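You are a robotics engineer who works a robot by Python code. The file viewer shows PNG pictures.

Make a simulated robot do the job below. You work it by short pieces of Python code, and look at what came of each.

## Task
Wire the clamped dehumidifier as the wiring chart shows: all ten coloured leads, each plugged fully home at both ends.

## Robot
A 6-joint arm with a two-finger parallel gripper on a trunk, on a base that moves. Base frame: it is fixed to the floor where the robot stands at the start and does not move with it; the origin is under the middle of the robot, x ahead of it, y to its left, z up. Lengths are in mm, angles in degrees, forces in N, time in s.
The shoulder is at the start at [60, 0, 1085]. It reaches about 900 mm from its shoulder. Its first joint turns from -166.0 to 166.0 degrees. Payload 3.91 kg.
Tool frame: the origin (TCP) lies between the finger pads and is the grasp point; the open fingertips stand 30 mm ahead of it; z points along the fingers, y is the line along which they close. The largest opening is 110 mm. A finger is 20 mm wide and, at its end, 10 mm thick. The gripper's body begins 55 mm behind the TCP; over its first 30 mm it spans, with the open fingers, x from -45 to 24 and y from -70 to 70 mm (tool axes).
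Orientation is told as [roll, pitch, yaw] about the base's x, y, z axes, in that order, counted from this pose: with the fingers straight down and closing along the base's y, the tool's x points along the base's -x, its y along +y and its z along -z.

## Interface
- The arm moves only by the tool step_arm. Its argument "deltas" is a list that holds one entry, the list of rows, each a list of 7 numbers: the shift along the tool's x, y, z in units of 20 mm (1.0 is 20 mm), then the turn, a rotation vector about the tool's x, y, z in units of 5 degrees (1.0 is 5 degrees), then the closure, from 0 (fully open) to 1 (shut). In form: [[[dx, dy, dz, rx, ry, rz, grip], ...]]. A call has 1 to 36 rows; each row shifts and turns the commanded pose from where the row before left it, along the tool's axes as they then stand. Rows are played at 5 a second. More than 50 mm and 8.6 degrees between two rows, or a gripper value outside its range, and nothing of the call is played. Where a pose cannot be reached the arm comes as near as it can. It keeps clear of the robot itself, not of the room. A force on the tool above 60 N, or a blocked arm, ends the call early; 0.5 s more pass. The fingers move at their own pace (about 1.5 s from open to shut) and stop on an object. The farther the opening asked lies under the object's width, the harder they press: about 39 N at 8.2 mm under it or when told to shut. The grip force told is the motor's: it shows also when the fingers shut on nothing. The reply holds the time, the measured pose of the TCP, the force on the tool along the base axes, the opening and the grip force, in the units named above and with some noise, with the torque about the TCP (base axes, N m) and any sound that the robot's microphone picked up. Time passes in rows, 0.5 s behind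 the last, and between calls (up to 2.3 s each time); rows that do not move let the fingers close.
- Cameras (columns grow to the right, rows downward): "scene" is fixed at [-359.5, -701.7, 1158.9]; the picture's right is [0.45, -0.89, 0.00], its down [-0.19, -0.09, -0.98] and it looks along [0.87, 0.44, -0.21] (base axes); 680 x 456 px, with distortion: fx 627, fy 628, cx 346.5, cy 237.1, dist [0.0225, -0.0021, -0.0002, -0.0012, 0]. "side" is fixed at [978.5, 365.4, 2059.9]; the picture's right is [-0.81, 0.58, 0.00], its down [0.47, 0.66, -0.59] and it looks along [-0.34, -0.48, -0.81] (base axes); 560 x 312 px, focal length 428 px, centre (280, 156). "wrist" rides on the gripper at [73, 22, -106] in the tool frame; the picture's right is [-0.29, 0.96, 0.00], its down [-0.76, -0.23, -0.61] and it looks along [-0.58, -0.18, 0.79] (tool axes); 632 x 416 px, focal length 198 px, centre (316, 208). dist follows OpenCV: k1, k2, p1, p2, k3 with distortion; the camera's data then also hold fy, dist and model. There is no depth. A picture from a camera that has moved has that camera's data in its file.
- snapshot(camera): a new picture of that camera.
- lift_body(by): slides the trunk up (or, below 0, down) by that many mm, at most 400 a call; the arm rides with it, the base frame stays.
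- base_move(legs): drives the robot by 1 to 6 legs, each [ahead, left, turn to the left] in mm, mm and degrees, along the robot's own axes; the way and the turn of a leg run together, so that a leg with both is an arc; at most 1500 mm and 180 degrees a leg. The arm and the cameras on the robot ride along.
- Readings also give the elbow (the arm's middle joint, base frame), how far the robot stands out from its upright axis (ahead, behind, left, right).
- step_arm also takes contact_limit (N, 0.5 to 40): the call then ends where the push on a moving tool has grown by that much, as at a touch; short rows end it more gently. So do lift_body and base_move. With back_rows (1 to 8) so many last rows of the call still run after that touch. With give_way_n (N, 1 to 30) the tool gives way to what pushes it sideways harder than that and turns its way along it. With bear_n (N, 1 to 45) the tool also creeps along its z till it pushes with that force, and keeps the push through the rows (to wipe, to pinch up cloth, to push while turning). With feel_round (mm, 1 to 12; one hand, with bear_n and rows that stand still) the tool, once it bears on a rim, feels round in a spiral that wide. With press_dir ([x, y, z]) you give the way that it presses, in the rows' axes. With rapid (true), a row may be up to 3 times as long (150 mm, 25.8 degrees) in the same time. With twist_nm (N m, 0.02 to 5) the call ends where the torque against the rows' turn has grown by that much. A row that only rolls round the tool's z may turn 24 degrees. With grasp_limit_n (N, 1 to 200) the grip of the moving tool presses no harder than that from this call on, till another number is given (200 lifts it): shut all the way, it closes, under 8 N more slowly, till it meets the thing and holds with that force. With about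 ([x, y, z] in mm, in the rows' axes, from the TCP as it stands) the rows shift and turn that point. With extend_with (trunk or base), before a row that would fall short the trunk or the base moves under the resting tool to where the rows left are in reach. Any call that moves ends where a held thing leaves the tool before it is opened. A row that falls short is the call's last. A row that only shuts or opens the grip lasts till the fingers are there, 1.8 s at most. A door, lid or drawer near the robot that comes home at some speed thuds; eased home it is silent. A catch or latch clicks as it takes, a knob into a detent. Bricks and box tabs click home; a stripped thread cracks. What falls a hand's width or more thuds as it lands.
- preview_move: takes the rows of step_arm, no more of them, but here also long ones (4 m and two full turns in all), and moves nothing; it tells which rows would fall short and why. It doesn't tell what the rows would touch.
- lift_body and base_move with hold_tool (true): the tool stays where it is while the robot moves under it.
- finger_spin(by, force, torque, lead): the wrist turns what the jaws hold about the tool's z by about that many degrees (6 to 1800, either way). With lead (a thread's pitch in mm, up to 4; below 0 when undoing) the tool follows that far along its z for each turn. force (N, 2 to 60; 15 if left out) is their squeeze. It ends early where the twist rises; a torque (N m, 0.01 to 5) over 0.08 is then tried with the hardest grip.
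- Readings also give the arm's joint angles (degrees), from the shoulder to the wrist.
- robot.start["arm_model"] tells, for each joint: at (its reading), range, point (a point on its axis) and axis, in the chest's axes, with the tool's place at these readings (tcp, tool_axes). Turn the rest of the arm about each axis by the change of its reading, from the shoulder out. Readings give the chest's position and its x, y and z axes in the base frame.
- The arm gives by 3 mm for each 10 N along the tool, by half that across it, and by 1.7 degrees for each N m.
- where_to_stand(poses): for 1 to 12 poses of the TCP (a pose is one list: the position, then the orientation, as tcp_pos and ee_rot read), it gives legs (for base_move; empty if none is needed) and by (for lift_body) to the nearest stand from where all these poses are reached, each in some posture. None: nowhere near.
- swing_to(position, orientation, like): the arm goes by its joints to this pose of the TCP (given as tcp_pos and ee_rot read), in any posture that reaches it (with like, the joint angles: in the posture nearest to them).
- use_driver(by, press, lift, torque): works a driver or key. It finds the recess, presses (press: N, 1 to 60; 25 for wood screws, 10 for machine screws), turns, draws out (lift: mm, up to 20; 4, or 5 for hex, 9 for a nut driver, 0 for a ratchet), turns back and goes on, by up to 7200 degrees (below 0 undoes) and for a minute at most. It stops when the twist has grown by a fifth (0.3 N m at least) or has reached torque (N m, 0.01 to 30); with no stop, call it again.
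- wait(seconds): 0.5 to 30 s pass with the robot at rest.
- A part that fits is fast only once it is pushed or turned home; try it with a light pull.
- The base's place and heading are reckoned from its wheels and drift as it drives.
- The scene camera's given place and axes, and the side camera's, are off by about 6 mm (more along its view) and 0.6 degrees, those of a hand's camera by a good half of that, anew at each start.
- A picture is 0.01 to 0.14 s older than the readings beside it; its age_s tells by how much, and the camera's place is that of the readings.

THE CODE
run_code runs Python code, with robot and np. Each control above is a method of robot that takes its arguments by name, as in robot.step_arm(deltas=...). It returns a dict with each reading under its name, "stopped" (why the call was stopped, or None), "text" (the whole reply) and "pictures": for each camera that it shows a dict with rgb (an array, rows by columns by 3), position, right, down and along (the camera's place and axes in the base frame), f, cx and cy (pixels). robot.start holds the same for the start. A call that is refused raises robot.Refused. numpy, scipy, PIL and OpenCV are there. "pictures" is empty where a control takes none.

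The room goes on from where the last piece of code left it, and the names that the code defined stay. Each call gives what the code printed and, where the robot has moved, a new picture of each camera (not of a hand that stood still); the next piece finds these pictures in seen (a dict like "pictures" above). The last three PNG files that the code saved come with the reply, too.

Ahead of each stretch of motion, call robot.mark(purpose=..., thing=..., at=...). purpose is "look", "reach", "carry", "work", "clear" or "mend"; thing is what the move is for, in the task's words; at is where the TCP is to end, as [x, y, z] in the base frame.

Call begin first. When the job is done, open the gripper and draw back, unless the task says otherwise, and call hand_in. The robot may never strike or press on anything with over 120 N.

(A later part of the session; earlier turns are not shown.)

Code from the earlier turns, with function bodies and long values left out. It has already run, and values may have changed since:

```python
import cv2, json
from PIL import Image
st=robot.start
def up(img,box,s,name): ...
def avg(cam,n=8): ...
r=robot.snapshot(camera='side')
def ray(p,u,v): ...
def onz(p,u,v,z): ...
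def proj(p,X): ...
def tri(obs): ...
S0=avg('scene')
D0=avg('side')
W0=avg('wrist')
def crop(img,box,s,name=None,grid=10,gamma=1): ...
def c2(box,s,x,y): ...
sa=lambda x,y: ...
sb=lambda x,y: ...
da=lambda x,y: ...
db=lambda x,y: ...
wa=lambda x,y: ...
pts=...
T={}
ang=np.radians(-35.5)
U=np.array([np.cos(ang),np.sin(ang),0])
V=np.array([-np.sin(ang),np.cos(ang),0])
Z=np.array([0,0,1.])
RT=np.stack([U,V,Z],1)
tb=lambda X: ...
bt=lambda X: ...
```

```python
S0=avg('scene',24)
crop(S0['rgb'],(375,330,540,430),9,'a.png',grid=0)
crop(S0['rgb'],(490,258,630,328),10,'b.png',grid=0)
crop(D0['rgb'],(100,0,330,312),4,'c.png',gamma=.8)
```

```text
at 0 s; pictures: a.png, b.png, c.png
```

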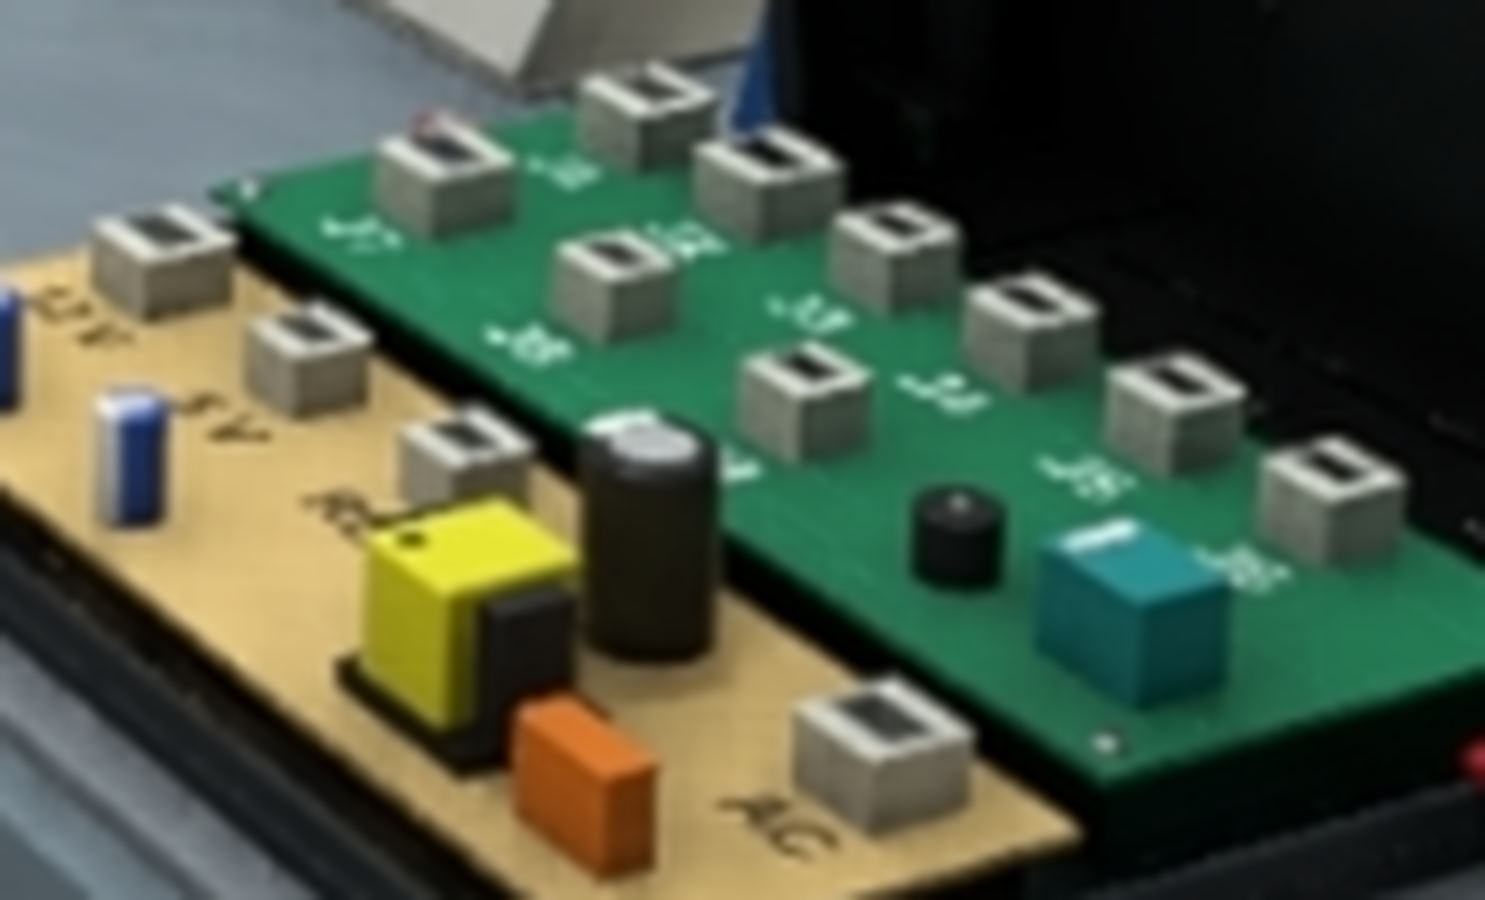

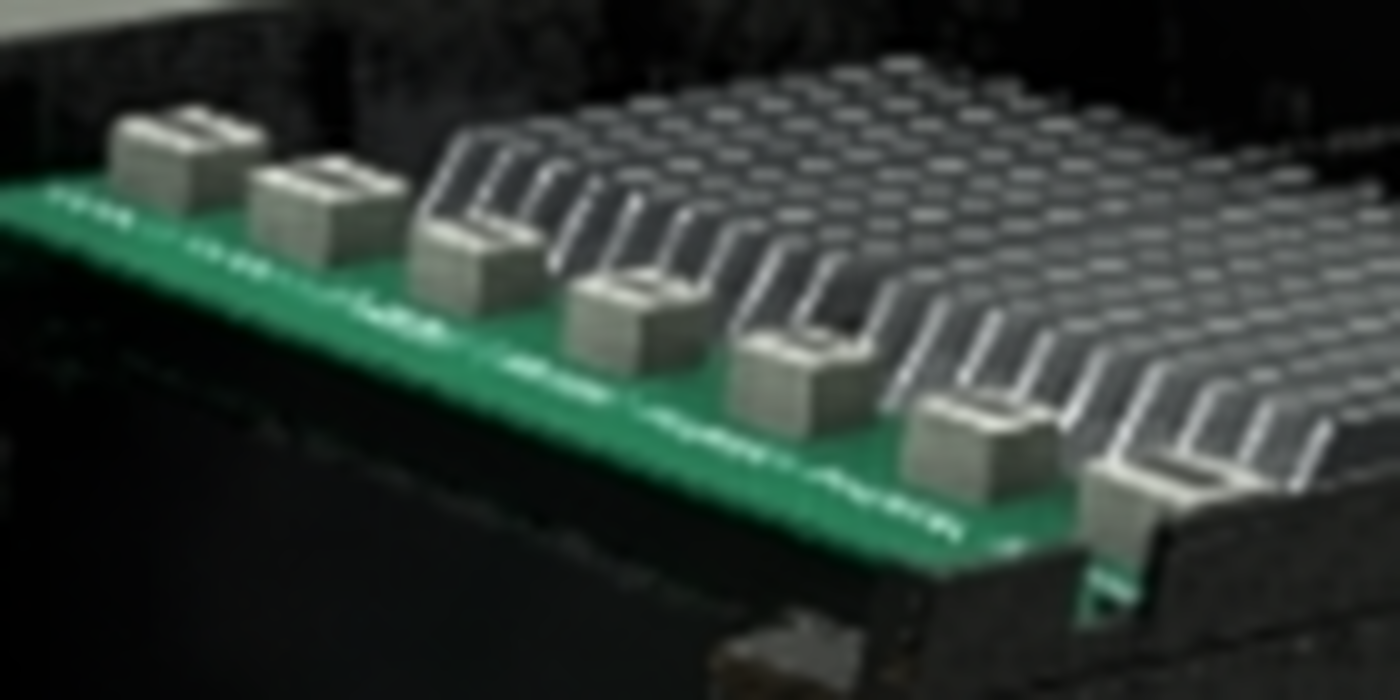

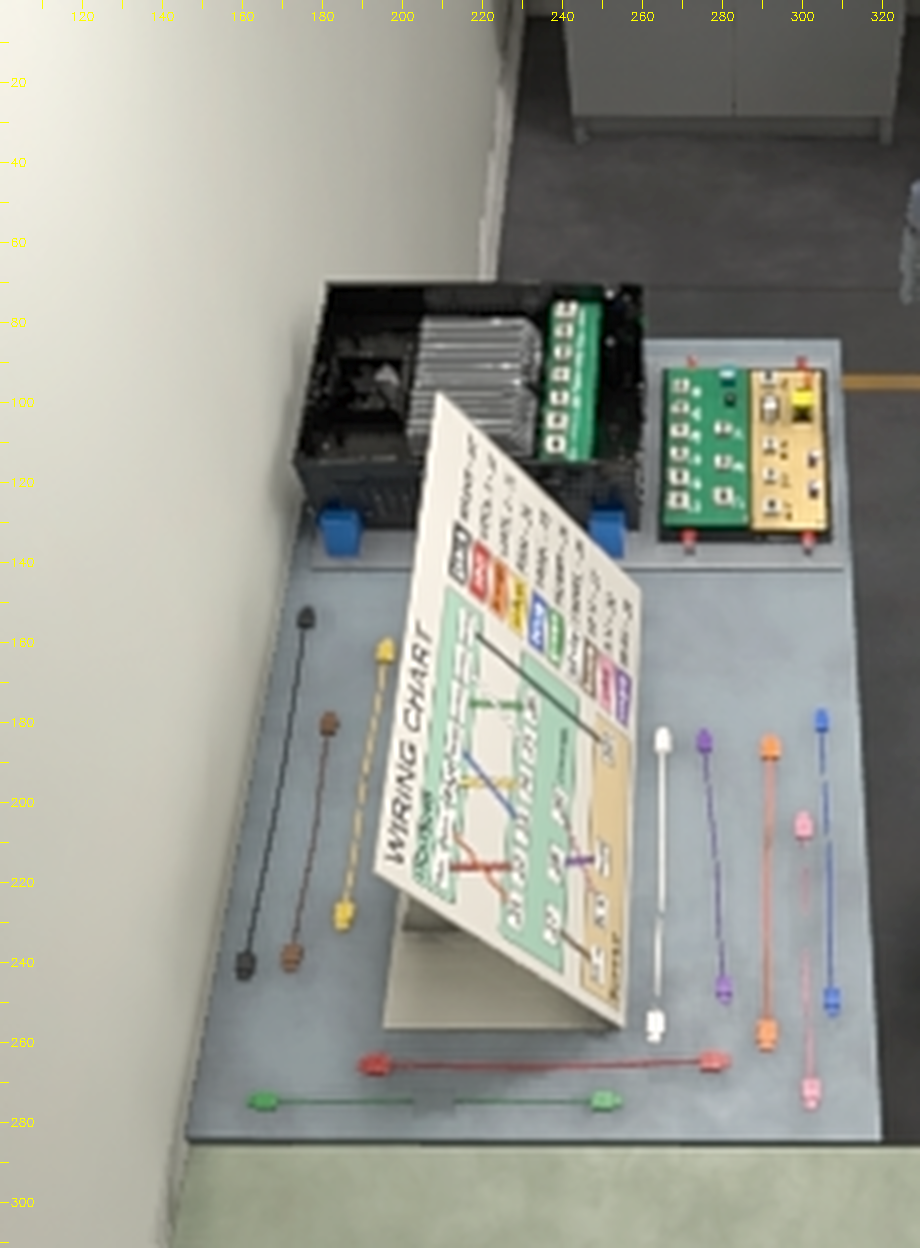

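```python
print('wall base',tb(onz(D0,223.8,68,0)),tb(onz(D0,230,5,0)))
print('counter/wall',tb(onz(D0,142,300,811)),tb(onz(D0,145,286,811)))
print('counter edge',tri([(S0,)+c2((205,250),8,0,215),(D0,)+(325,286)]))
print('counter edge on z',[tb(onz(D0,330,286,z)) for z in (811,820)],[tb(onz(S0,100,290,z)) for z in (811,820)])
print('legs',tb(onz(*wa(545,62),0)),tb(onz(*wa(582,70),0)),tb(onz(*wa(1175,300),0)),tb(onz(*wa(1195,295),0)))
print('chest',[tb(onz(D0,*c2((300,0),4,x,y),915)) for x,y in [(378,620),(640,830),(400,565),(800,700)]], [onz(D0,*c2((300,0),4,x,y),915) for x,y in [(378,620),(640,830),(400,565),(800,700)]])
print('box',tb(onz(D0,411,120,0)),tb(onz(D0,437,120,0)))
from scipy.spatial.transform import Rotation as Rot
from scipy.optimize import least_squares
AM=st['arm_model']
JP=np.array(AM['point']);JA=np.array(AM['axis']);Q0=np.array(AM['at']);JR=np.array(AM['range'])
idx=[0,1,3,4,5,6]
def rodr(a,th):
    a=a/np.linalg.norm(a);K=np.array([[0,-a[2],a[1]],[a[2],0,-a[0]],[-a[1],a[0],0]])
    return np.eye(3)+np.sin(th)*K+(1-np.cos(th))*K@K
def fk(q6,full=False):
    R=np.eye(3);t=np.zeros(3);P=[]
    for q,i in zip(q6,idx):
        P.append(R@JP[i]+t)
        Ri=rodr(JA[i],np.radians(q-Q0[i]));t=R@(JP[i]-Ri@JP[i])+t;R=R@Ri
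    p=R@np.array(AM['tcp'])+t;Rt=R@np.array(AM['tool_axes']).T
    return (p,Rt,P) if full else (p,Rt)
print(fk(Q0[idx],True))
print(fk(np.zeros(6),True))
R0=np.diag([-1.,1,-1])
def rpy2R(e): return Rot.from_euler('xyz',e,degrees=True).as_matrix()@R0
def R2rpy(R): return Rot.from_matrix(R@R0.T).as_euler('xyz',degrees=True)
```

```text
wall base [  978.5 -1377.5     0. ] [  985.9 -2103.6     0. ]
counter/wall [984.3 478.4 811. ] [983.2 437.4 811. ]
counter edge (array([616.2,  99.4, 810.5]), [8.4, 8.4])
counter edge on z [array([437.4, 436.7, 811. ]), array([438.5, 439.8, 820. ])] [array([237.4, 439.2, 811. ]), array([234.2, 407.7, 820. ])]
legs [ 552.7 -370.5   -0. ] [ 547.5 -331.6    0. ] [560.5 400.7   0. ] [547.3 420.8   0. ]
chest [array([208.6,  32.4, 915. ]), array([ 40.2, 229.3, 915. ]), array([181. , -25.2, 915. ]), array([-116.5,  111.1,  915. ])] [array([188.6, -94.8, 915. ]), array([165.8, 163.3, 915. ]), array([ 132.8, -125.7,  915. ]), array([-30.4, 158.1, 915. ])]
box [-240.9 -903.3    0. ] [-405.1 -903.5    0. ]
(array([ 253.7, -305.8,   28.4]), array([[-1.,  0., -0.],
       [ 0.,  1.,  0.],
       [ 0.,  0., -1.]]), [array([  59.9,    0.1, -165.5]), array([59.9,  0.1,  0.2]), array([ 86.8, -42.3, 361.9]), array([ 137. , -121.5,  301.3]), array([ 253.8, -305.8,  233.4]), array([ 253.8, -305.8,  163.4])])
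(array([ 59.7,   0.3, 905.2]), array([[ 1.,  0., -0.],
       [-0.,  1.,  0.],
       [ 0., -0.,  1.]]), [array([  59.9,    0.1, -165.5]), array([59.9,  0.1,  0.2]), array([ 29.8,   0.2, 364.1]), array([ 59.8,   0.2, 471.7]), array([ 59.7,   0.3, 700.2]), array([ 59.7,   0.3, 770.2])])
at 0 s; pictures: none, as the robot has not moved
```

```python
def Rz(a): c,s=np.cos(np.radians(a)),np.sin(np.radians(a));return np.array([[c,-s,0],[s,c,0],[0,0,1.]])
def Ry(a): c,s=np.cos(np.radians(a)),np.sin(np.radians(a));return np.array([[c,0,s],[0,1,0],[-s,0,c]])
def Rx(a): c,s=np.cos(np.radians(a)),np.sin(np.radians(a));return np.array([[1,0,0],[0,c,-s],[0,s,c]])
wrap=lambda a:(a+180)%360-180
L1=np.hypot(30,364);A1=np.degrees(np.arctan2(-30,364));L2=np.hypot(30,336);A2=np.degrees(np.arctan2(30,336))
LIM=JR[idx]
# everything below is in the table frame (u away, v left, z up). base=(u,v,heading in table frame,chest z)
def ik(p,R,base):
    Rb=Rz(base[2]);w=Rb.T@(p-205*R[:,2]-np.array([base[0],base[1],base[3]]))-np.array([60,0,0]);Rc=Rb.T@R
    az=np.degrees(np.arctan2(w[1],w[0]));r=np.hypot(w[0],w[1]);d=np.hypot(r,w[2])
    if d>L1+L2-.5: return []
    g=np.degrees(np.arctan2(r,w[2]))
    a1=g-np.degrees(np.arccos((L1**2+d*d-L2**2)/(2*L1*d)));a2=g+np.degrees(np.arccos((L2**2+d*d-L1**2)/(2*L2*d)))
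    q2=a1-A1;q24=a2-A2
    M=(Rz(az)@Ry(q24)).T@Rc
    q6=np.degrees(np.arccos(np.clip(M[2,2],-1,1)));q5=np.degrees(np.arctan2(M[1,2],M[0,2]));q7=np.degrees(np.arctan2(M[2,1],-M[2,0]))
    return [np.array([-az,q2,q24-q2,q5,q6,q7]),np.array([-az,q2,q24-q2,wrap(q5+180),-q6,wrap(q7+180)])]
def margin(q): return np.min(np.minimum(q-LIM[:,0],LIM[:,1]-q))
def links(q,base):
    Rb=Rz(base[2]);s=np.array([base[0],base[1],base[3]])+Rb@np.array([60,0,0.])
    R1=Rb@Rz(-q[0]);e=s+R1@Ry(q[1])@np.array([-30,0,364.]);R2=R1@Ry(q[1]+q[2])
    f=e+R2@np.array([30,0,108.]);w=e+R2@np.array([30,0,336.]);R3=R2@Rz(q[3])
    return s,e,f,w,R1[:,1],R3[:,1]
def box(lo,hi): lo=np.array(lo,float);hi=np.array(hi,float);return ((lo+hi)/2,(hi-lo)/2,np.eye(3))
def obox(a,b,v0,v1,t):  # slab between (u,z) points a,b
    a=np.array(a,float);b=np.array(b,float);d=b-a;L=np.linalg.norm(d);d/=L;c=(a+b)/2
    return (np.array([c[0],(v0+v1)/2,c[1]]),np.array([L/2,(v1-v0)/2,t/2]),np.array([[d[0],0,-d[1]],[0,1,0],[d[1],0,d[0]]]))
OB={'table':box((458,-382,783),(972,434,811)),'counter':box((-600,437,780),(972,1100,811)),'wall':box((972,-2000,0),(1100,2000,2500)),
'chart':obox((650,812),(801,1076),-62,356,5),'stand':box((650,-60,811),(835,353,814)),'standleg':obox((830,812),(790,1050),20,272,5),
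'housing':box((697,-335,811),(950,-110,930)),'hwallL':box((643,-114,811),(950,-108,936)),'hwallR':box((643,-338,811),(950,-332,936)),
'tray':box((487,-322,811),(634,-113,838)),'trafo':box((492,-285,811),(540,-240,862))}
def sdbox(P,b):
    c,h,R=b;d=np.abs((P-c)@R)-h
    return np.linalg.norm(np.maximum(d,0),axis=1)+np.minimum(d.max(1),0)
def boxpts(lo,hi,step=10):
    g=[np.linspace(lo[i],hi[i],max(2,int(np.ceil((hi[i]-lo[i])/step))+1)) for i in range(3)]
    P=np.stack(np.meshgrid(*g,indexing='ij'),-1).reshape(-1,3)
    m=((P==np.array(lo))|(P==np.array(hi))).any(1);return P[m]
_camR=np.array([[-0.29,0.96,0],[-0.76,-0.23,-0.61],[-0.58,-0.18,0.79]]).T
BODY=np.vstack([boxpts((-45,-70,-110),(24,70,-55),12),boxpts((-16,-16,-32),(16,16,1),11)@_camR.T+np.array([73,22,-106.]),
  np.array([[36*np.cos(a),36*np.sin(a),z] for a in np.arange(0,6.28,.5) for z in(-115,-130,-145)])])
def fingerpts(op):
    F=[]
    for s in(1,-1):
        for lo,hi in(((-10,op/2,0),(10,op/2+10,30)),((-10,op/2,-55),(10,op/2+16,0))):
            F.append(boxpts(lo,hi,7)*np.array([1,s,1]))
    return np.vstack(F)
def armpts(q,base,R):
    s,e,f,w,y1,y3=links(q,base);t=np.linspace(0,1,9)[:,None]
    P=[s+(e-s)*t,e+(f-e)*t[::2],f+(w-f)*t,w+y3*np.array([[-22.],[22]]),w+R[:,2]*np.array([[25.],[50]]),e+y1*np.array([[-30.],[30]])]
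    r=[np.full(9,58),np.full(5,50),np.linspace(46,36,9),np.full(2,36),np.full(2,40),np.full(2,60)]
    return np.vstack(P),np.concatenate(r)
def clear(p,R,q,base,op=30,skipf=('table',),obs=None):
    obs=OB if obs is None else obs
    B=BODY@R.T+p;F=fingerpts(op)@R.T+p;A,r=armpts(q,base,R);best=(1e9,'')
    for k,b in obs.items():
        c=[(sdbox(B,b).min(),'body-'+k),((sdbox(A,b)-r).min(),'arm-'+k)]
        if k not in skipf: c.append((sdbox(F,b).min(),'finger-'+k))
        best=min([best]+c)
    return best
def toolR(n,k,th,cam=1):
    # n: nose direction, k: the plug face that looks toward the hand; th: lean from k toward the cable; cam=1: camera on the k/nose side
    n=np.array(n,float);k=np.array(k,float);s,c=np.sin(np.radians(th)),np.cos(np.radians(th))
    z=s*n-c*k;x=cam*(c*n+s*k);return np.stack([x,np.cross(z,x),z],1)
base0=(0,0,35.5,1085)
print(ik(tb(st['tcp_pos']),RT.T@rpy2R(st['ee_rot']),base0))
def test(base,verbose=False):
    L=[('pickA blue',(487,80,816),toolR((0,-1,0),Z,60)),('pickA orange',(532,105,816),toolR((0,-1,0),Z,60)),('pickA purple',(588,100,816),toolR((0,-1,0),Z,45)),
    ('pickB',(540,30,816),toolR((0,1,0),Z,45)),('pickB2',(540,-40,816),toolR((0,1,0),Z,45)),('J1',(614,-141,856),toolR(-Z,(-1,0,0),60)),('J6',(614,-284,856),toolR(-Z,(-1,0,0),60)),
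    ('12V',(528,-141,850),toolR(-Z,(-1,0,0),60)),('AC',(528,-301,850),toolR(-Z,(-1,0,0),60)),('C1',(721,-137,937),toolR(-Z,(-1,0,0),55)),('MAINS',(721,-304,937),toolR(-Z,(-1,0,0),55)),
    ('C1+',(721,-137,937),toolR(-Z,(1,0,0),55)),('MAINS+',(721,-304,937),toolR(-Z,(1,0,0),55)),('red',(584,378,816),toolR((-1,0,0),Z,45)),('green',(663,409,816),toolR((-1,0,0),Z,45))]
    for nm,c,R in L:
        p=np.array(c,float)-22*R[:,2];qs=ik(p,R,base)
        print(nm,[(q,round(margin(q))) for q in qs],clear(p,R,qs[0],base) if qs else None)
for b in[(150,-50,0,1150),(250,0,0,1150)]: print(b);test(b)
```

```text
[array([ 57.7,  12.5,  94.7,   0.1,  72.8, -57.8]), array([  57.7,   12.5,   94.7, -179.9,  -72.8,  122.2])]
(150, -50, 0, 1150)
pickA blue [(array([-49.7,  77.6,  83.7, -35.5,  74.8, -12.4]), 40), (array([-49.7,  77.6,  83.7, 144.5, -74.8, 167.6]), 4)] (np.float64(4.528856829700317), 'body-table')
pickA orange [(array([-47.5,  79.9,  73.5, -36.3,  80.7, -17.8]), 34), (array([-47.5,  79.9,  73.5, 143.7, -80.7, 162.2]), 10)] (np.float64(4.528856829700317), 'body-table')
pickA purple [(array([-39.4,  73.9,  75. , -36.1,  68. , -25.5]), 44), (array([-39.4,  73.9,  75. , 143.9, -68. , 154.5]), 17)] (np.float64(3.776000124873357), 'body-chart')
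pickB [(array([ 13.7,  68.1, 104.6,  69.5,  47.2,   9.7]), 47), (array([  13.7,   68.1,  104.6, -110.5,  -47.2, -170.3]), 2)] (np.float64(27.62741699796959), 'body-table')
pickB2 [(array([ 24.5,  68.4, 100.5,  56.6,  50.4,  13.2]), 50), (array([  24.5,   68.4,  100.5, -123.4,  -50.4, -166.8]), 5)] (np.float64(0.6274169979695898), 'body-tray')
J1 [(array([  17.4,   53.9,  116.2,  155.1,   20.8, -171.7]), 0), (array([ 17.4,  53.9, 116.2, -24.9, -20.8,   8.3]), 36)] (np.float64(6.0717967697245285), 'finger-tray')
J6 [(array([  38.9,   56. ,  103.8,  101.9,   18.7, -137.5]), 35), (array([ 38.9,  56. , 103.8, -78.1, -18.7,  42.5]), 48)] (np.float64(6.0717967697245285), 'finger-tray')
12V [(array([ 24. ,  56. , 129.3, 159.2,  35. , 176.2]), -4), (array([ 24. ,  56. , 129.3, -20.8, -35. ,  -3.8]), 23)] (np.float64(0.07179676972452853), 'finger-tray')
AC [(array([  50.8,   55.4,  112.5,  108.1,   24.1, -156.5]), 16), (array([ 50.8,  55.4, 112.5, -71.9, -24.1,  23.5]), 40)] (np.float64(-9.0), 'finger-trafo')
C1 [(array([  12.9,   45.9,  102.6,  110.6,    7.8, -121.3]), 49), (array([ 12.9,  45.9, 102.6, -69.4,  -7.8,  58.7]), 49)] (np.float64(-5.288980717822369), 'finger-housing')
MAINS [(array([ 33.7,  51.4,  88.8,  63.7,  20.8, -90.8]), 63), (array([  33.7,   51.4,   88.8, -116.3,  -20.8,   89.2]), 48)] (np.float64(-5.288980717822369), 'finger-housing')
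C1+ [(array([  7.7,  75.2,  35.8,  -4.6, 103.6, 172.6]), -1), (array([   7.7,   75.2,   35.8,  175.4, -103.6,   -7.4]), -11)] (np.float64(-5.288980717822369), 'finger-housing')
MAINS+ [(array([ 21.6,  86.6,  11.7, -13.4, 114.1, 156.5]), 1), (array([  21.6,   86.6,   11.7,  166.6, -114.1,  -23.5]), -3)] (np.float64(-5.288980717822369), 'finger-housing')
red [] None
green [] None
(250, 0, 0, 1150)
pickA blue [(array([-57.4,  76.1, 101.8, -32. ,  61.8,  -1.3]), 42), (array([-57.4,  76.1, 101.8, 148. , -61.8, 178.7]), -7)] (np.float64(4.528856829700317), 'body-table')
pickA orange [(array([-53.6,  76.2,  93.9, -33.6,  68.1,  -6.3]), 42), (array([-53.6,  76.2,  93.9, 146.4, -68.1, 173.7]), -2)] (np.float64(4.528856829700317), 'body-table')
pickA purple [(array([-43.1,  68.8,  97.2, -38.8,  55.4, -12.4]), 49), (array([-43.1,  68.8,  97.2, 141.2, -55.4, 167.6]), 4)] (np.float64(3.776000124873357), 'body-chart')
pickB [(array([ 29.6,  69.2, 116.9,  66.1,  42.3,  -7.8]), 35), (array([  29.6,   69.2,  116.9, -113.9,  -42.3,  172.2]), 0)] (np.float64(27.62741699796959), 'body-table')
pickB2 [(array([ 41.1,  68.2, 110.4,  47.9,  45.9,   1.5]), 42), (array([  41.1,   68.2,  110.4, -132.1,  -45.9, -178.5]), -7)] (np.float64(0.6274169979695898), 'body-tray')
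J1 [(array([ 36.5,  54.2, 127.6, 145.2,  31.5, 178. ]), -6), (array([ 36.5,  54.2, 127.6, -34.8, -31.5,  -2. ]), 24)] (np.float64(6.0717967697245285), 'finger-tray')
J6 [(array([  56.1,   54.8,  109.5,   94.8,   24.6, -147.5]), 25), (array([ 56.1,  54.8, 109.5, -85.2, -24.6,  32.5]), 42)] (np.float64(6.0717967697245285), 'finger-tray')
12V [(array([ 53.5,  59.5, 136.8, 142.7,  41.6, 160.2]), 12), (array([ 53.5,  59.5, 136.8, -37.3, -41.6, -19.8]), 15)] (np.float64(0.07179676972452853), 'finger-tray')
AC [(array([  70.9,   55.3,  113.4,   88.9,   28.2, -156.9]), 15), (array([ 70.9,  55.3, 113.4, -91.1, -28.2,  23.1]), 39)] (np.float64(-9.0), 'finger-trafo')
C1 [(array([  26. ,   40.6,  117.3,  124.2,   17.7, -147.3]), 25), (array([ 26. ,  40.6, 117.3, -55.8, -17.7,  32.7]), 35)] (np.float64(-5.288980717822369), 'finger-housing')
MAINS [(array([  47.3,   47.7,   98. ,   71.5,   26.4, -111.1]), 54), (array([  47.3,   47.7,   98. , -108.5,  -26.4,   68.9]), 54)] (np.float64(-5.288980717822369), 'finger-housing')
C1+ [(array([ 14.2,  61.9,  64.8,  -8.1,  87.5, 168.6]), 3), (array([ 14.2,  61.9,  64.8, 171.9, -87.5, -11.4]), -8)] (np.float64(-5.288980717822369), 'finger-housing')
MAINS+ [(array([ 29.3,  70.6,  45.9, -16.4,  94.8, 153.9]), 18), (array([ 29.3,  70.6,  45.9, 163.6, -94.8, -26.1]), 0)] (np.float64(-5.288980717822369), 'finger-housing')
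red [(array([-41. ,  81.7,  52.5,  27.8,  83.7,  28.3]), 31), (array([ -41. ,   81.7,   52.5, -152.2,  -83.7, -151.7]), 12)] (np.float64(-27.662085942142802), 'arm-chart')
green [(array([-38.5,  95.2,  20. ,  26.7, 101.5,  35.1]), 13), (array([ -38.5,   95.2,   20. , -153.3, -101.5, -144.9]), 11)] (np.float64(-34.95063989042592), 'arm-chart')
at 0 s; pictures: none, as the robot has not moved
```

```python
import itertools
def best_fetch(c,cabledir,base,op=24,rolls=(-30,-15,0,15,30),pitches=(-50,-35,-20,-10,0,10,20,35,50),yaws=(-30,0,30)):
    res=[]
    a0=np.degrees(np.arctan2(cabledir[1],cabledir[0]))
    for ro,pi,ya,fl in itertools.product(rolls,pitches,yaws,(0,180)):
        R=Rz(a0+ya)@Rx(ro)@Ry(pi)@R0@Rz(fl)
        p=np.array(c,float)-26*R[:,2]
        for q in ik(p,R,base):
            if margin(q)<5: continue
            cl=clear(p,R,q,base,op,skipf=('table','stand'))
            res.append((round(cl[0],1),cl[1],(ro,pi,ya,fl),q));break
    res.sort(key=lambda r:-r[0]);return res[:1]
tg={'blackA':((947,-32,816),(0,1)),'blackB':((947,302,816),(0,1)),'brownA':((912,80,816),(0,1)),'brownB':((912,296,816),(0,1)),'yelA':((873,5,816),(0,1)),'yelB':((875,259,816),(0,1)),'red1':((584,378,816),(1,0)),'green1':((663,409,816),(1,0))}
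for b in[(200,0,0,1150),(280,100,0,1150),(280,-100,0,1150),(340,60,0,1150)]:
    print(b)
    for k,(c,d) in tg.items(): print('  ',k,best_fetch(c,d,b))
```

```text
(200, 0, 0, 1150)
   blackA [(np.float64(-10.8), 'body-housing', (-30, -20, 0, 180), array([10.9, 79.7, 50.8, 49.5, 33.9, 35.4]))]
   blackB [(np.float64(-31.3), 'arm-chart', (-30, 0, 30, 0), array([ -22.6,   85.2,   35. ,    7.3,   30.3, -102.8]))]
   brownA [(np.float64(-21.8), 'arm-chart', (0, -10, -30, 0), array([ -4.1,  81.4,  38. ,  10.1,  55.4, -61.2]))]
   brownB [(np.float64(-9.9), 'arm-chart', (-30, 50, 30, 180), array([-39.5,  98.1,  19.9, -63.5,  64.6, 144.9]))]
   yelA [(np.float64(-10.3), 'arm-hwallL', (0, -35, 0, 180), array([11.7, 84.9, 37.9, 36.8, 69.8, 61.3]))]
   yelB [(np.float64(-14.6), 'arm-chart', (-15, 50, 30, 0), array([-38.5,  92. ,  30.9, -57.7,  67.7, -45.6]))]
   red1 [(np.float64(37.9), 'finger-counter', (30, 0, -30, 0), array([-46.2,  62.5,  99.4, 148.3,  13.1, -70.9]))]
   green1 [(np.float64(11.9), 'finger-counter', (30, -10, -30, 0), array([ -46.7,   66.4,   85.4, -133.9,    4.4, -147.5]))]
(280, 100, 0, 1150)
   blackA [(np.float64(-12.0), 'arm-chart', (-30, -20, 0, 180), array([22.9, 74.4, 64.4, 58.1, 35.9, 14.7]))]
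   blackB [(np.float64(-5.0), 'arm-chart', (-15, 50, 30, 0), array([-34.7,  85.8,  46.3, -63.2,  60.5, -38.5]))]
   brownA [(np.float64(-5.4), 'body-wall', (0, 10, 30, 0), array([  -1.5,   70.5,   63.9,  -13.3,   41.6, -108.8]))]
   brownB [(np.float64(6.2), 'arm-chart', (0, 50, 30, 0), array([-35.8,  85.9,  44.7, -54.7,  68.9, -54. ]))]
   yelA [(np.float64(-1.7), 'body-wall', (15, 10, 30, 180), array([  3.1,  72.8,  60. , -20.1,  55.9,  68.2]))]
   yelB [(np.float64(-0.8), 'body-table', (-30, 50, 0, 180), array([-36.1,  85.4,  51. , 122.9, -74.3,  -7.1]))]
   red1 [(np.float64(37.9), 'finger-counter', (30, 0, -30, 0), array([-43.7,  61.5, 121.6, -14.9, -33. ,  88.4]))]
   green1 [(np.float64(11.9), 'finger-counter', (30, -10, -30, 0), array([-44.9,  61.6, 109.8,   5.8, -22.9,  71.6]))]
(280, -100, 0, 1150)
   blackA [(np.float64(-10.8), 'body-housing', (-30, -20, 0, 180), array([ 1.3, 70.8, 74.9, 77.6, 21.1, 12.1]))]
   blackB [(np.float64(-31.1), 'arm-chart', (-30, -10, 30, 0), array([ -30.4,   81.8,   43.5,   22.5,   26.4, -110. ]))]
   brownA [(np.float64(-6.7), 'arm-chart', (0, 10, 30, 0), array([-21.3,  75.2,  52.4, -12.7,  51.6, -90.9]))]
   brownB [(np.float64(-21.2), 'arm-chart', (-30, 50, 30, 0), array([-50.7, 102.8,   9.2, -58.7,  76.3, -35.5]))]
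   yelA [(np.float64(-0.2), 'arm-chart', (0, -10, 30, 180), array([-7.2, 71. , 62.5, 11.9, 51. , 59.4]))]
   yelB [(np.float64(-19.2), 'arm-chart', (-15, 50, 30, 0), array([-50. ,  94.6,  24.7, -52.6,  77.8, -42.8]))]
   red1 [(np.float64(37.9), 'finger-counter', (30, 0, -30, 0), array([-63.8,  64.1,  92.3,  16.6,  -6.6,  76.8]))]
   green1 [(np.float64(11.9), 'finger-counter', (30, -10, -30, 0), array([-61.7,  68.8,  77.7, -71.1,  11.5, 162.3]))]
(340, 60, 0, 1150)
   blackA [(np.float64(-10.8), 'body-housing', (-30, -20, 0, 180), array([21.3, 68.8, 81.2, 74.5, 30.5, -3.3]))]
   blackB [(np.float64(-11.1), 'arm-chart', (-15, 50, 30, 0), array([-41.5,  83.1,  53.3, -61.8,  62.8, -31.5]))]
   brownA [(np.float64(-1.9), 'arm-chart', (0, -20, -30, 180), array([ 5.9, 65. , 82. , 38.3, 30.2, 81.1]))]
   brownB [(np.float64(1.0), 'arm-chart', (-15, 50, 30, 180), array([-43.5,  80.1,  61.6, -63.1,  61.5, 154.5]))]
   yelA [(np.float64(4.4), 'body-wall', (0, -10, 30, 180), array([10.3, 65.6, 76.6, 10.8, 44.8, 41.5]))]
   yelB [(np.float64(-0.9), 'body-standleg', (15, 10, 30, 0), array([-27.5,  73.4,  58.5, -11.9,  63.1, -87. ]))]
   red1 [(np.float64(37.9), 'finger-counter', (30, 0, -30, 0), array([-59.9,  61.7, 122.5,  -0.1, -34.2,  90. ]))]
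   green1 [(np.float64(11.9), 'finger-counter', (30, -10, -30, 0), array([ -57.6,   61.5,  110.9, -158.1,   24.3, -112.1]))]
at 0 s; pictures: none, as the robot has not moved
```

```python
test(base0)
for i in range(3):
    p=robot.snapshot(camera='wrist')['pictures']['wrist'];print(p['position'],np.round(p['right'],4).tolist(),np.round(p['down'],4).tolist(),np.round(p['along'],4).tolist())
help(robot.step_arm);print([a for a in dir(robot) if not a.startswith('_')])
```

```text
pickA blue [(array([  6.6,  72.2,  73.8, -50.4,  79.6, -29.9]), 35), (array([  6.6,  72.2,  73.8, 129.6, -79.6, 150.1]), 22)] (np.float64(4.528856829700317), 'body-table')
pickA orange [(array([  6.6,  76.7,  60.9, -49.6,  85. , -36.4]), 30), (array([  6.6,  76.7,  60.9, 130.4, -85. , 143.6]), 28)] (np.float64(4.528856829700317), 'body-table')
pickA purple [(array([ 12.8,  74.4,  54.7, -42.1,  76.5, -47.4]), 39), (array([ 12.8,  74.4,  54.7, 137.9, -76.5, 132.6]), 26)] (np.float64(3.776000124873357), 'body-chart')
pickB [(array([54.1, 67.4, 72.5, 46.8, 66.7, 41.7]), 48), (array([  54.1,   67.4,   72.5, -133.2,  -66.7, -138.3]), 31)] (np.float64(27.62741699796959), 'body-table')
pickB2 [(array([61.1, 69.9, 65.8, 41.8, 73. , 41.2]), 42), (array([  61.1,   69.9,   65.8, -138.2,  -73. , -138.8]), 26)] (np.float64(0.6274169979695898), 'body-tray')
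J1 [(array([ 56.8,  54.6,  82.8,  36.7,  17.7, -54.1]), 63), (array([  56.8,   54.6,   82.8, -143.3,  -17.7,  125.9]), 21)] (np.float64(6.0717967697245285), 'finger-tray')
J6 [(array([ 70.7,  61.8,  66.2,  33.8,  31.2, -61.3]), 56), (array([  70.7,   61.8,   66.2, -146.2,  -31.2,  118.7]), 18)] (np.float64(6.0717967697245285), 'finger-tray')
12V [(array([ 61.2,  48.7,  99.4,  70.9,  13.3, -93.1]), 53), (array([  61.2,   48.7,   99.4, -109.1,  -13.3,   86.9]), 53)] (np.float64(0.07179676972452853), 'finger-tray')
AC [(array([ 78.1,  56.5,  80. ,  45.8,  28.2, -80.7]), 62), (array([  78.1,   56.5,   80. , -134.2,  -28.2,   99.3]), 30)] (np.float64(-9.0), 'finger-trafo')
C1 [(array([ 53.1,  56.7,  61.9,  20.7,  29.3, -32.8]), 60), (array([  53.1,   56.7,   61.9, -159.3,  -29.3,  147.2]), 5)] (np.float64(-5.288980717822369), 'finger-housing')
MAINS [(array([ 67.5,  68. ,  38.8,  25.3,  45.3, -45.5]), 37), (array([  67.5,   68. ,   38.8, -154.7,  -45.3,  134.5]), 9)] (np.float64(-5.288980717822369), 'finger-housing')
C1+ [] None
MAINS+ [] None
red [] None
green [] None
[ 181.7 -284.7 1218.5] [0.2903, 0.957, 0.0001] [0.7602, -0.2307, 0.6075] [0.5813, -0.1763, -0.7944]
[ 181.7 -284.7 1218.5] [0.2903, 0.957, 0.0001] [0.7602, -0.2307, 0.6075] [0.5813, -0.1763, -0.7944]
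[ 181.7 -284.7 1218.5] [0.2903, 0.957, 0.0001] [0.7602, -0.2307, 0.6075] [0.5813, -0.1763, -0.7944]
Help on function call in module __main__:

call(**given)

['Refused', 'start']
at 0 s; pictures: none, as the robot has not moved
```

```python
from scipy.spatial.transform import Slerp
from scipy.ndimage import gaussian_filter1d
LOG=[];G={'grip':0.0,'last':st,'base':base0}
def pose_of(r): return tb(r['tcp_pos']),RT.T@rpy2R(r['ee_rot'])
G['cmd']=pose_of(st)
def gr(op): return float(np.clip(1-op/110.,0,1))
def ang_between(A,B): return np.degrees(np.linalg.norm(Rot.from_matrix(A.T@B).as_rotvec()))
def plan(wps,v=36,w=7,blend=12,start=None,ease=True):
    # wps: list of (p,R[,grip]); returns poses, one per row
    p0,Ra=G['cmd'] if start is None else start
    P=[np.array(p0,float)];Rs=[Ra];g=[G['grip']]
    for x in wps: P.append(np.array(x[0],float));Rs.append(x[1]);g.append(x[2] if len(x)>2 else g[-1])
    s=[0]
    for i in range(1,len(P)): s.append(s[-1]+max(np.linalg.norm(P[i]-P[i-1])/v,ang_between(Rs[i-1],Rs[i])/w,1e-3))
    s=np.array(s);N=400;ss=np.linspace(0,s[-1],N)
    pp=np.stack([np.interp(ss,s,np.array(P)[:,j]) for j in range(3)],1);gg=np.interp(ss,s,g)
    qq=Slerp(s,Rot.from_matrix(np.array(Rs)))(ss).as_quat()
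    for i in range(1,N):
        if qq[i]@qq[i-1]<0: qq[i]*=-1
    if len(P)>2 and blend>0:
        sg=min(blend/v/(s[-1]/N),N/8);k=int(4*sg)+1
        def sm(a):
            e=np.vstack([2*a[0]-a[k:0:-1],a,2*a[-1]-a[-2:-k-2:-1]]);return gaussian_filter1d(e,sg,axis=0)[k:-k]
        pp=sm(pp);qq=sm(qq)
    n=max(2,int(np.ceil(s[-1]+ (2 if ease else 0))))
    vel=np.ones(n)
    if ease and n>=4: vel[[0,-1]]=.3;vel[[1,-2]]=.7
    t=np.cumsum(vel)/vel.sum()*(N-1)
    out=[]
    for x in t:
        i=min(int(x),N-2);f=x-i
        out.append((pp[i]*(1-f)+pp[i+1]*f,Rot.from_quat(qq[i]*(1-f)+qq[i+1]*f).as_matrix(),float(gg[i]*(1-f)+gg[i+1]*f)))
    out[-1]=(P[-1],Rs[-1],g[-1]);return out
def torows(ps,start=None):
    p,R=G['cmd'] if start is None else start;rows=[]
    for p1,R1,g in ps:
        rows.append([float(a) for a in list(R.T@(p1-p)/20)+list(np.degrees(Rot.from_matrix(R.T@R1).as_rotvec())/5)+[min(1,max(0,g))]]);p,R=p1,R1
    return rows
def curq(): return np.array(G['last']['joint angles'])[idx]
def check(ps,op=30,skipf=('table','tray','housing','stand'),base=None,q=None,verbose=True):
    base=G['base'] if base is None else base
    q=curq() if q is None else q;mm=1e9;cl=(1e9,'');jump=0
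    for i,(p,R,g) in enumerate(ps):
        qs=ik(p,R,base)
        if not qs: print('unreachable row',i);return False
        q1=min(qs,key=lambda a:np.abs(a-q).max());jump=max(jump,np.abs(q1-q).max());q=q1;mm=min(mm,margin(q))
        c=clear(p,R,q,base,max(110*(1-g),op if g>.95 else 0),skipf)
        if c[0]<cl[0]: cl=(round(float(c[0]),1),c[1],i)
    if verbose: print('rows',len(ps),'margin',round(mm),'maxjump',round(jump),'clear',cl,'qend',q)
    return mm>2 and jump<35 and cl[0]>1
def brief(r):
    p,R=pose_of(r);t=r['text'].split('\n')
    extra=[l for l in t if not l.startswith(('clock','tcp_pos','ee_rot','ft_force','torque','gripper_','joint angles','elbow','trunk travel','robot x','stands out','chest'))]
    print('t',r['clock'],'tcp',p,'err',p-G['cmd'][0],round(ang_between(R,G['cmd'][1]),2),'F',tb(r['ft_force']),'w',r['gripper_width'],r['gripper_force'],'stop',r['stopped'],extra)
def run(ps,**kw):
    for i in range(0,len(ps),36):
        c=ps[i:i+36];r=robot.step_arm(deltas=[torows(c)],**kw)
        G['last']=r;G['cmd']=(c[-1][0],c[-1][1]);G['grip']=c[-1][2];LOG.append({k:v for k,v in r.items() if k!='pictures'})
        b=G['base'];G['base']=(b[0],b[1],b[2],r['chest position'][2])
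        brief(r)
        if r['stopped'] or kw.get('bear_n') or kw.get('give_way_n'):
            G['cmd']=pose_of(r)
            if r['stopped']: break
    return r
def mark(purpose,thing,p): robot.mark(purpose=purpose,thing=thing,at=[round(float(a),1) for a in bt(p)])
def tcam(p):
    p=dict(p)
    for k in('position','right','down','along'): p[k]=tb(p[k])
    return p
PICS={}
def shot(name,cams=('wrist',),n=6):
    for c in cams:
        p=tcam(avg(c,n));p['tcp']=pose_of(G['last']);p['cmd']=G['cmd'];p['w']=G['last']['gripper_width'];PICS[name+'_'+c[:2]]=p
    return PICS[name+'_'+cams[0][:2]]
shot('start',('wrist','scene','side'),8)
Rp=toolR((0,-1,0),Z,55)
ph=np.array([534,108,822.])-30*Rp[:,2]+np.array([0,0,75])
ps=plan([(np.array([470,40,1040.]),Slerp([0,1],Rot.from_matrix([G['cmd'][1],Rp]))(.6).as_matrix(),gr(50)),(ph,Rp,gr(32))],blend=40)
if check(ps):
    mark('reach','orange lead',ph);r=run(ps);print(r['text'])
    p=shot('o1',('wrist','scene','side'));crop(p['rgb'],(166,60,466,300),4,'a.png')
```

```text
rows 14 margin 29 maxjump 6 clear (85.5, 'body-chart', 13) qend [  6.8  64.2  65.7 -46.1  86.2 -42.4]
t 3.9 tcp [533.  132.1 911.6] err [-1.  -0.5 -2.6] 0.45 F [-0.   0.2  0. ] w 32.2 0.0 stop None ["joints allow a turn about the tool's z of: [210.0, -130.0]"]
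clock: 3.9
tcp_pos: [510.6, -202.0, 911.6]
ee_rot: [0.6, 55.0, 54.7]
ft_force: [0.1, 0.2, 0.0]
torque: [-0.03, -0.02, 0.0]
gripper_width: 32.2
gripper_force: 0.0
joint angles: [6.9, 64.2, 0.0, 65.9, -45.9, 86.2, -42.4]
elbow: [371.8, -35.0, 1269.7]
joints allow a turn about the tool's z of: [210.0, -130.0]
trunk travel left (down, up): [-525.0, 65.0]
robot x, y, heading: [-0.9, -1.2, -0.1]
stands out: [673.0, 296.0, 296.0, 296.0]
chest position: [0.6, 0.5, 1083.7]
chest axes: [[1.0, 0.0, -0.0011], [0.0, 1.0, -0.0002], [0.0011, 0.0002, 1.0]]
at 4 s; pictures: scene, wrist, side, a.png
```

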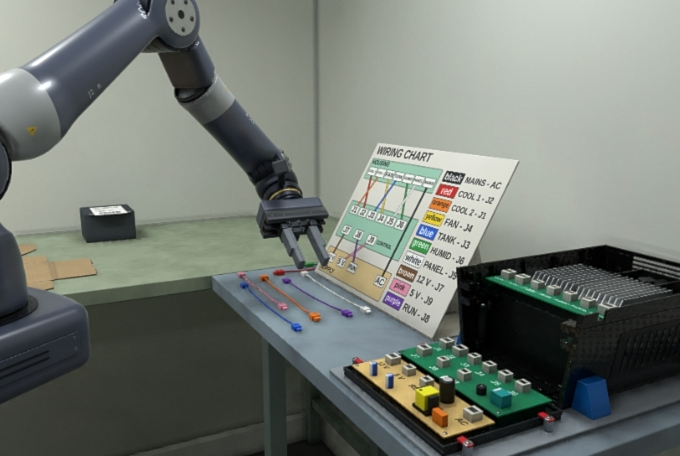

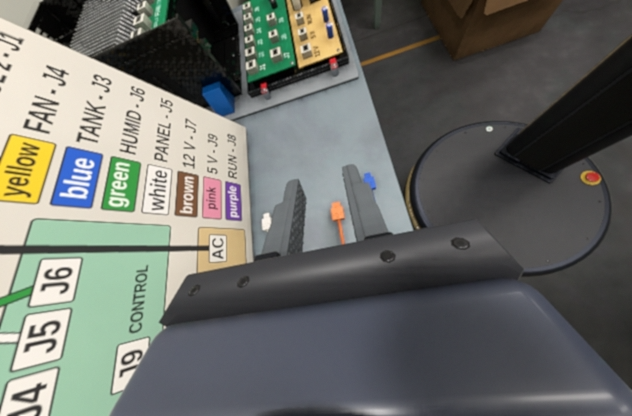

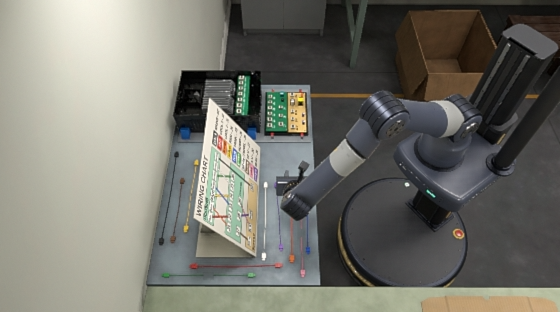

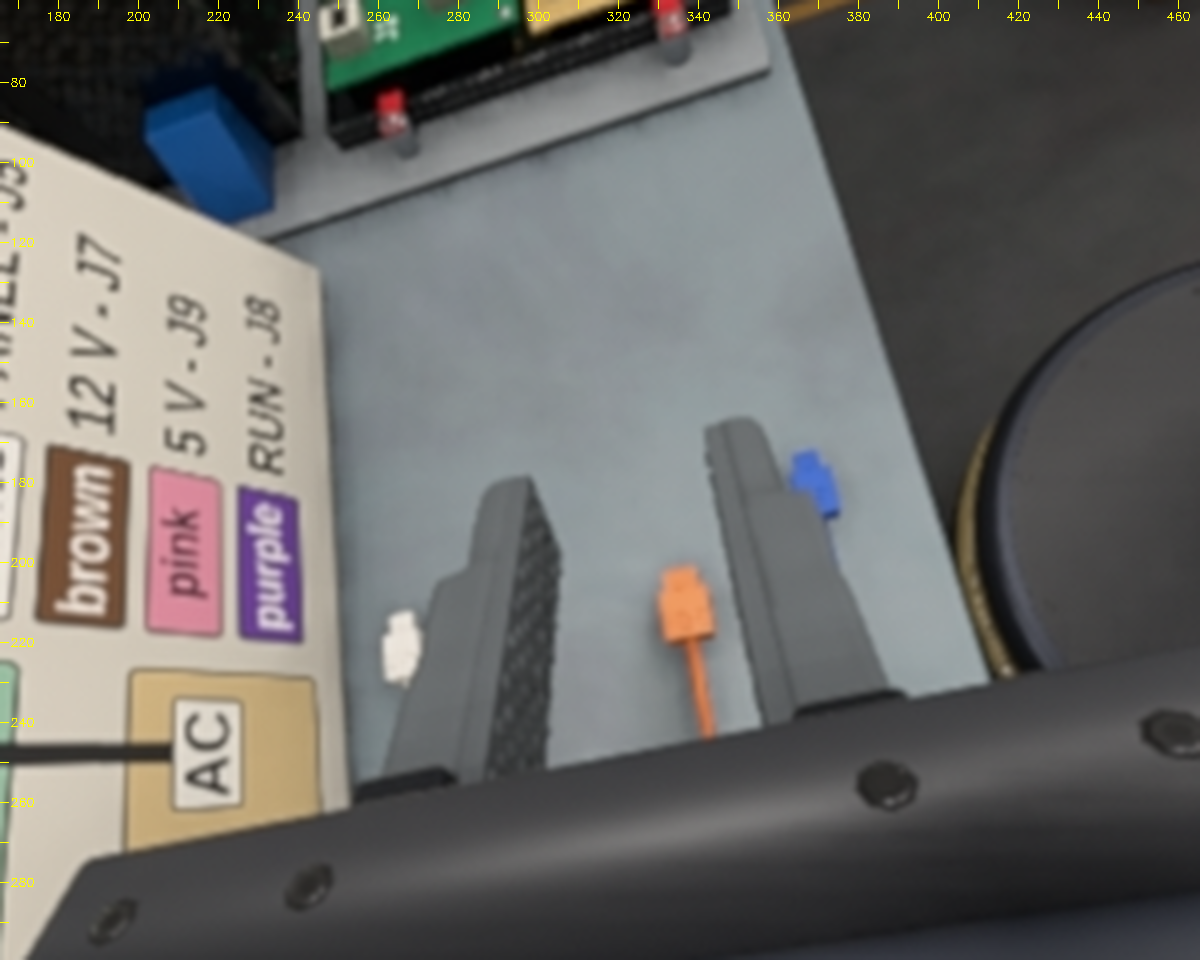

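```python
def toolpts(p,pts,which='tcp'):
    t,R=p[which];return np.array(pts,float)@R.T+t
def draw(p,box,s,name,pts=None,lines=None,gamma=1,grid=10):
    im=crop(p['rgb'],box,s,None,grid,gamma)
    f=lambda X:((proj(p,X)-np.array(box[:2])+.5)*s)
    if pts is not None:
        for q in f(pts): cv2.circle(im,(int(q[0]),int(q[1])),3,(255,0,255),-1)
    for L in (lines or []):
        q=f(L);cv2.polylines(im,[np.round(q*16).astype(np.int32)],False,(255,0,255),1,cv2.LINE_AA,4)
    if name: Image.fromarray(im).save(name)
    return im
def tips(w): return [(x,s*(w/2+d),30) for x in(10,-10) for s in(1,-1) for d in(0,10)]
p=PICS['o1_wr'];print(p['position'],p['tcp'][1].T@(p['position']-p['tcp'][0]))
draw(p,(255,155,385,255),11,'a.png',toolpts(p,tips(32.2)))
draw(p,(220,0,370,110),10,'b.png',[tb(T[k]) for k in('J1','J7','J8','12V','5V','RUN')])
p=PICS['o1_sc'];draw(p,(250,190,380,335),8,'c.png',toolpts(p,tips(32.2)))
```

```text
[ 511.7  176.8 1032.3] [  73.1   22.2 -105.7]
at 4 s; pictures: a.png, b.png, c.png
```

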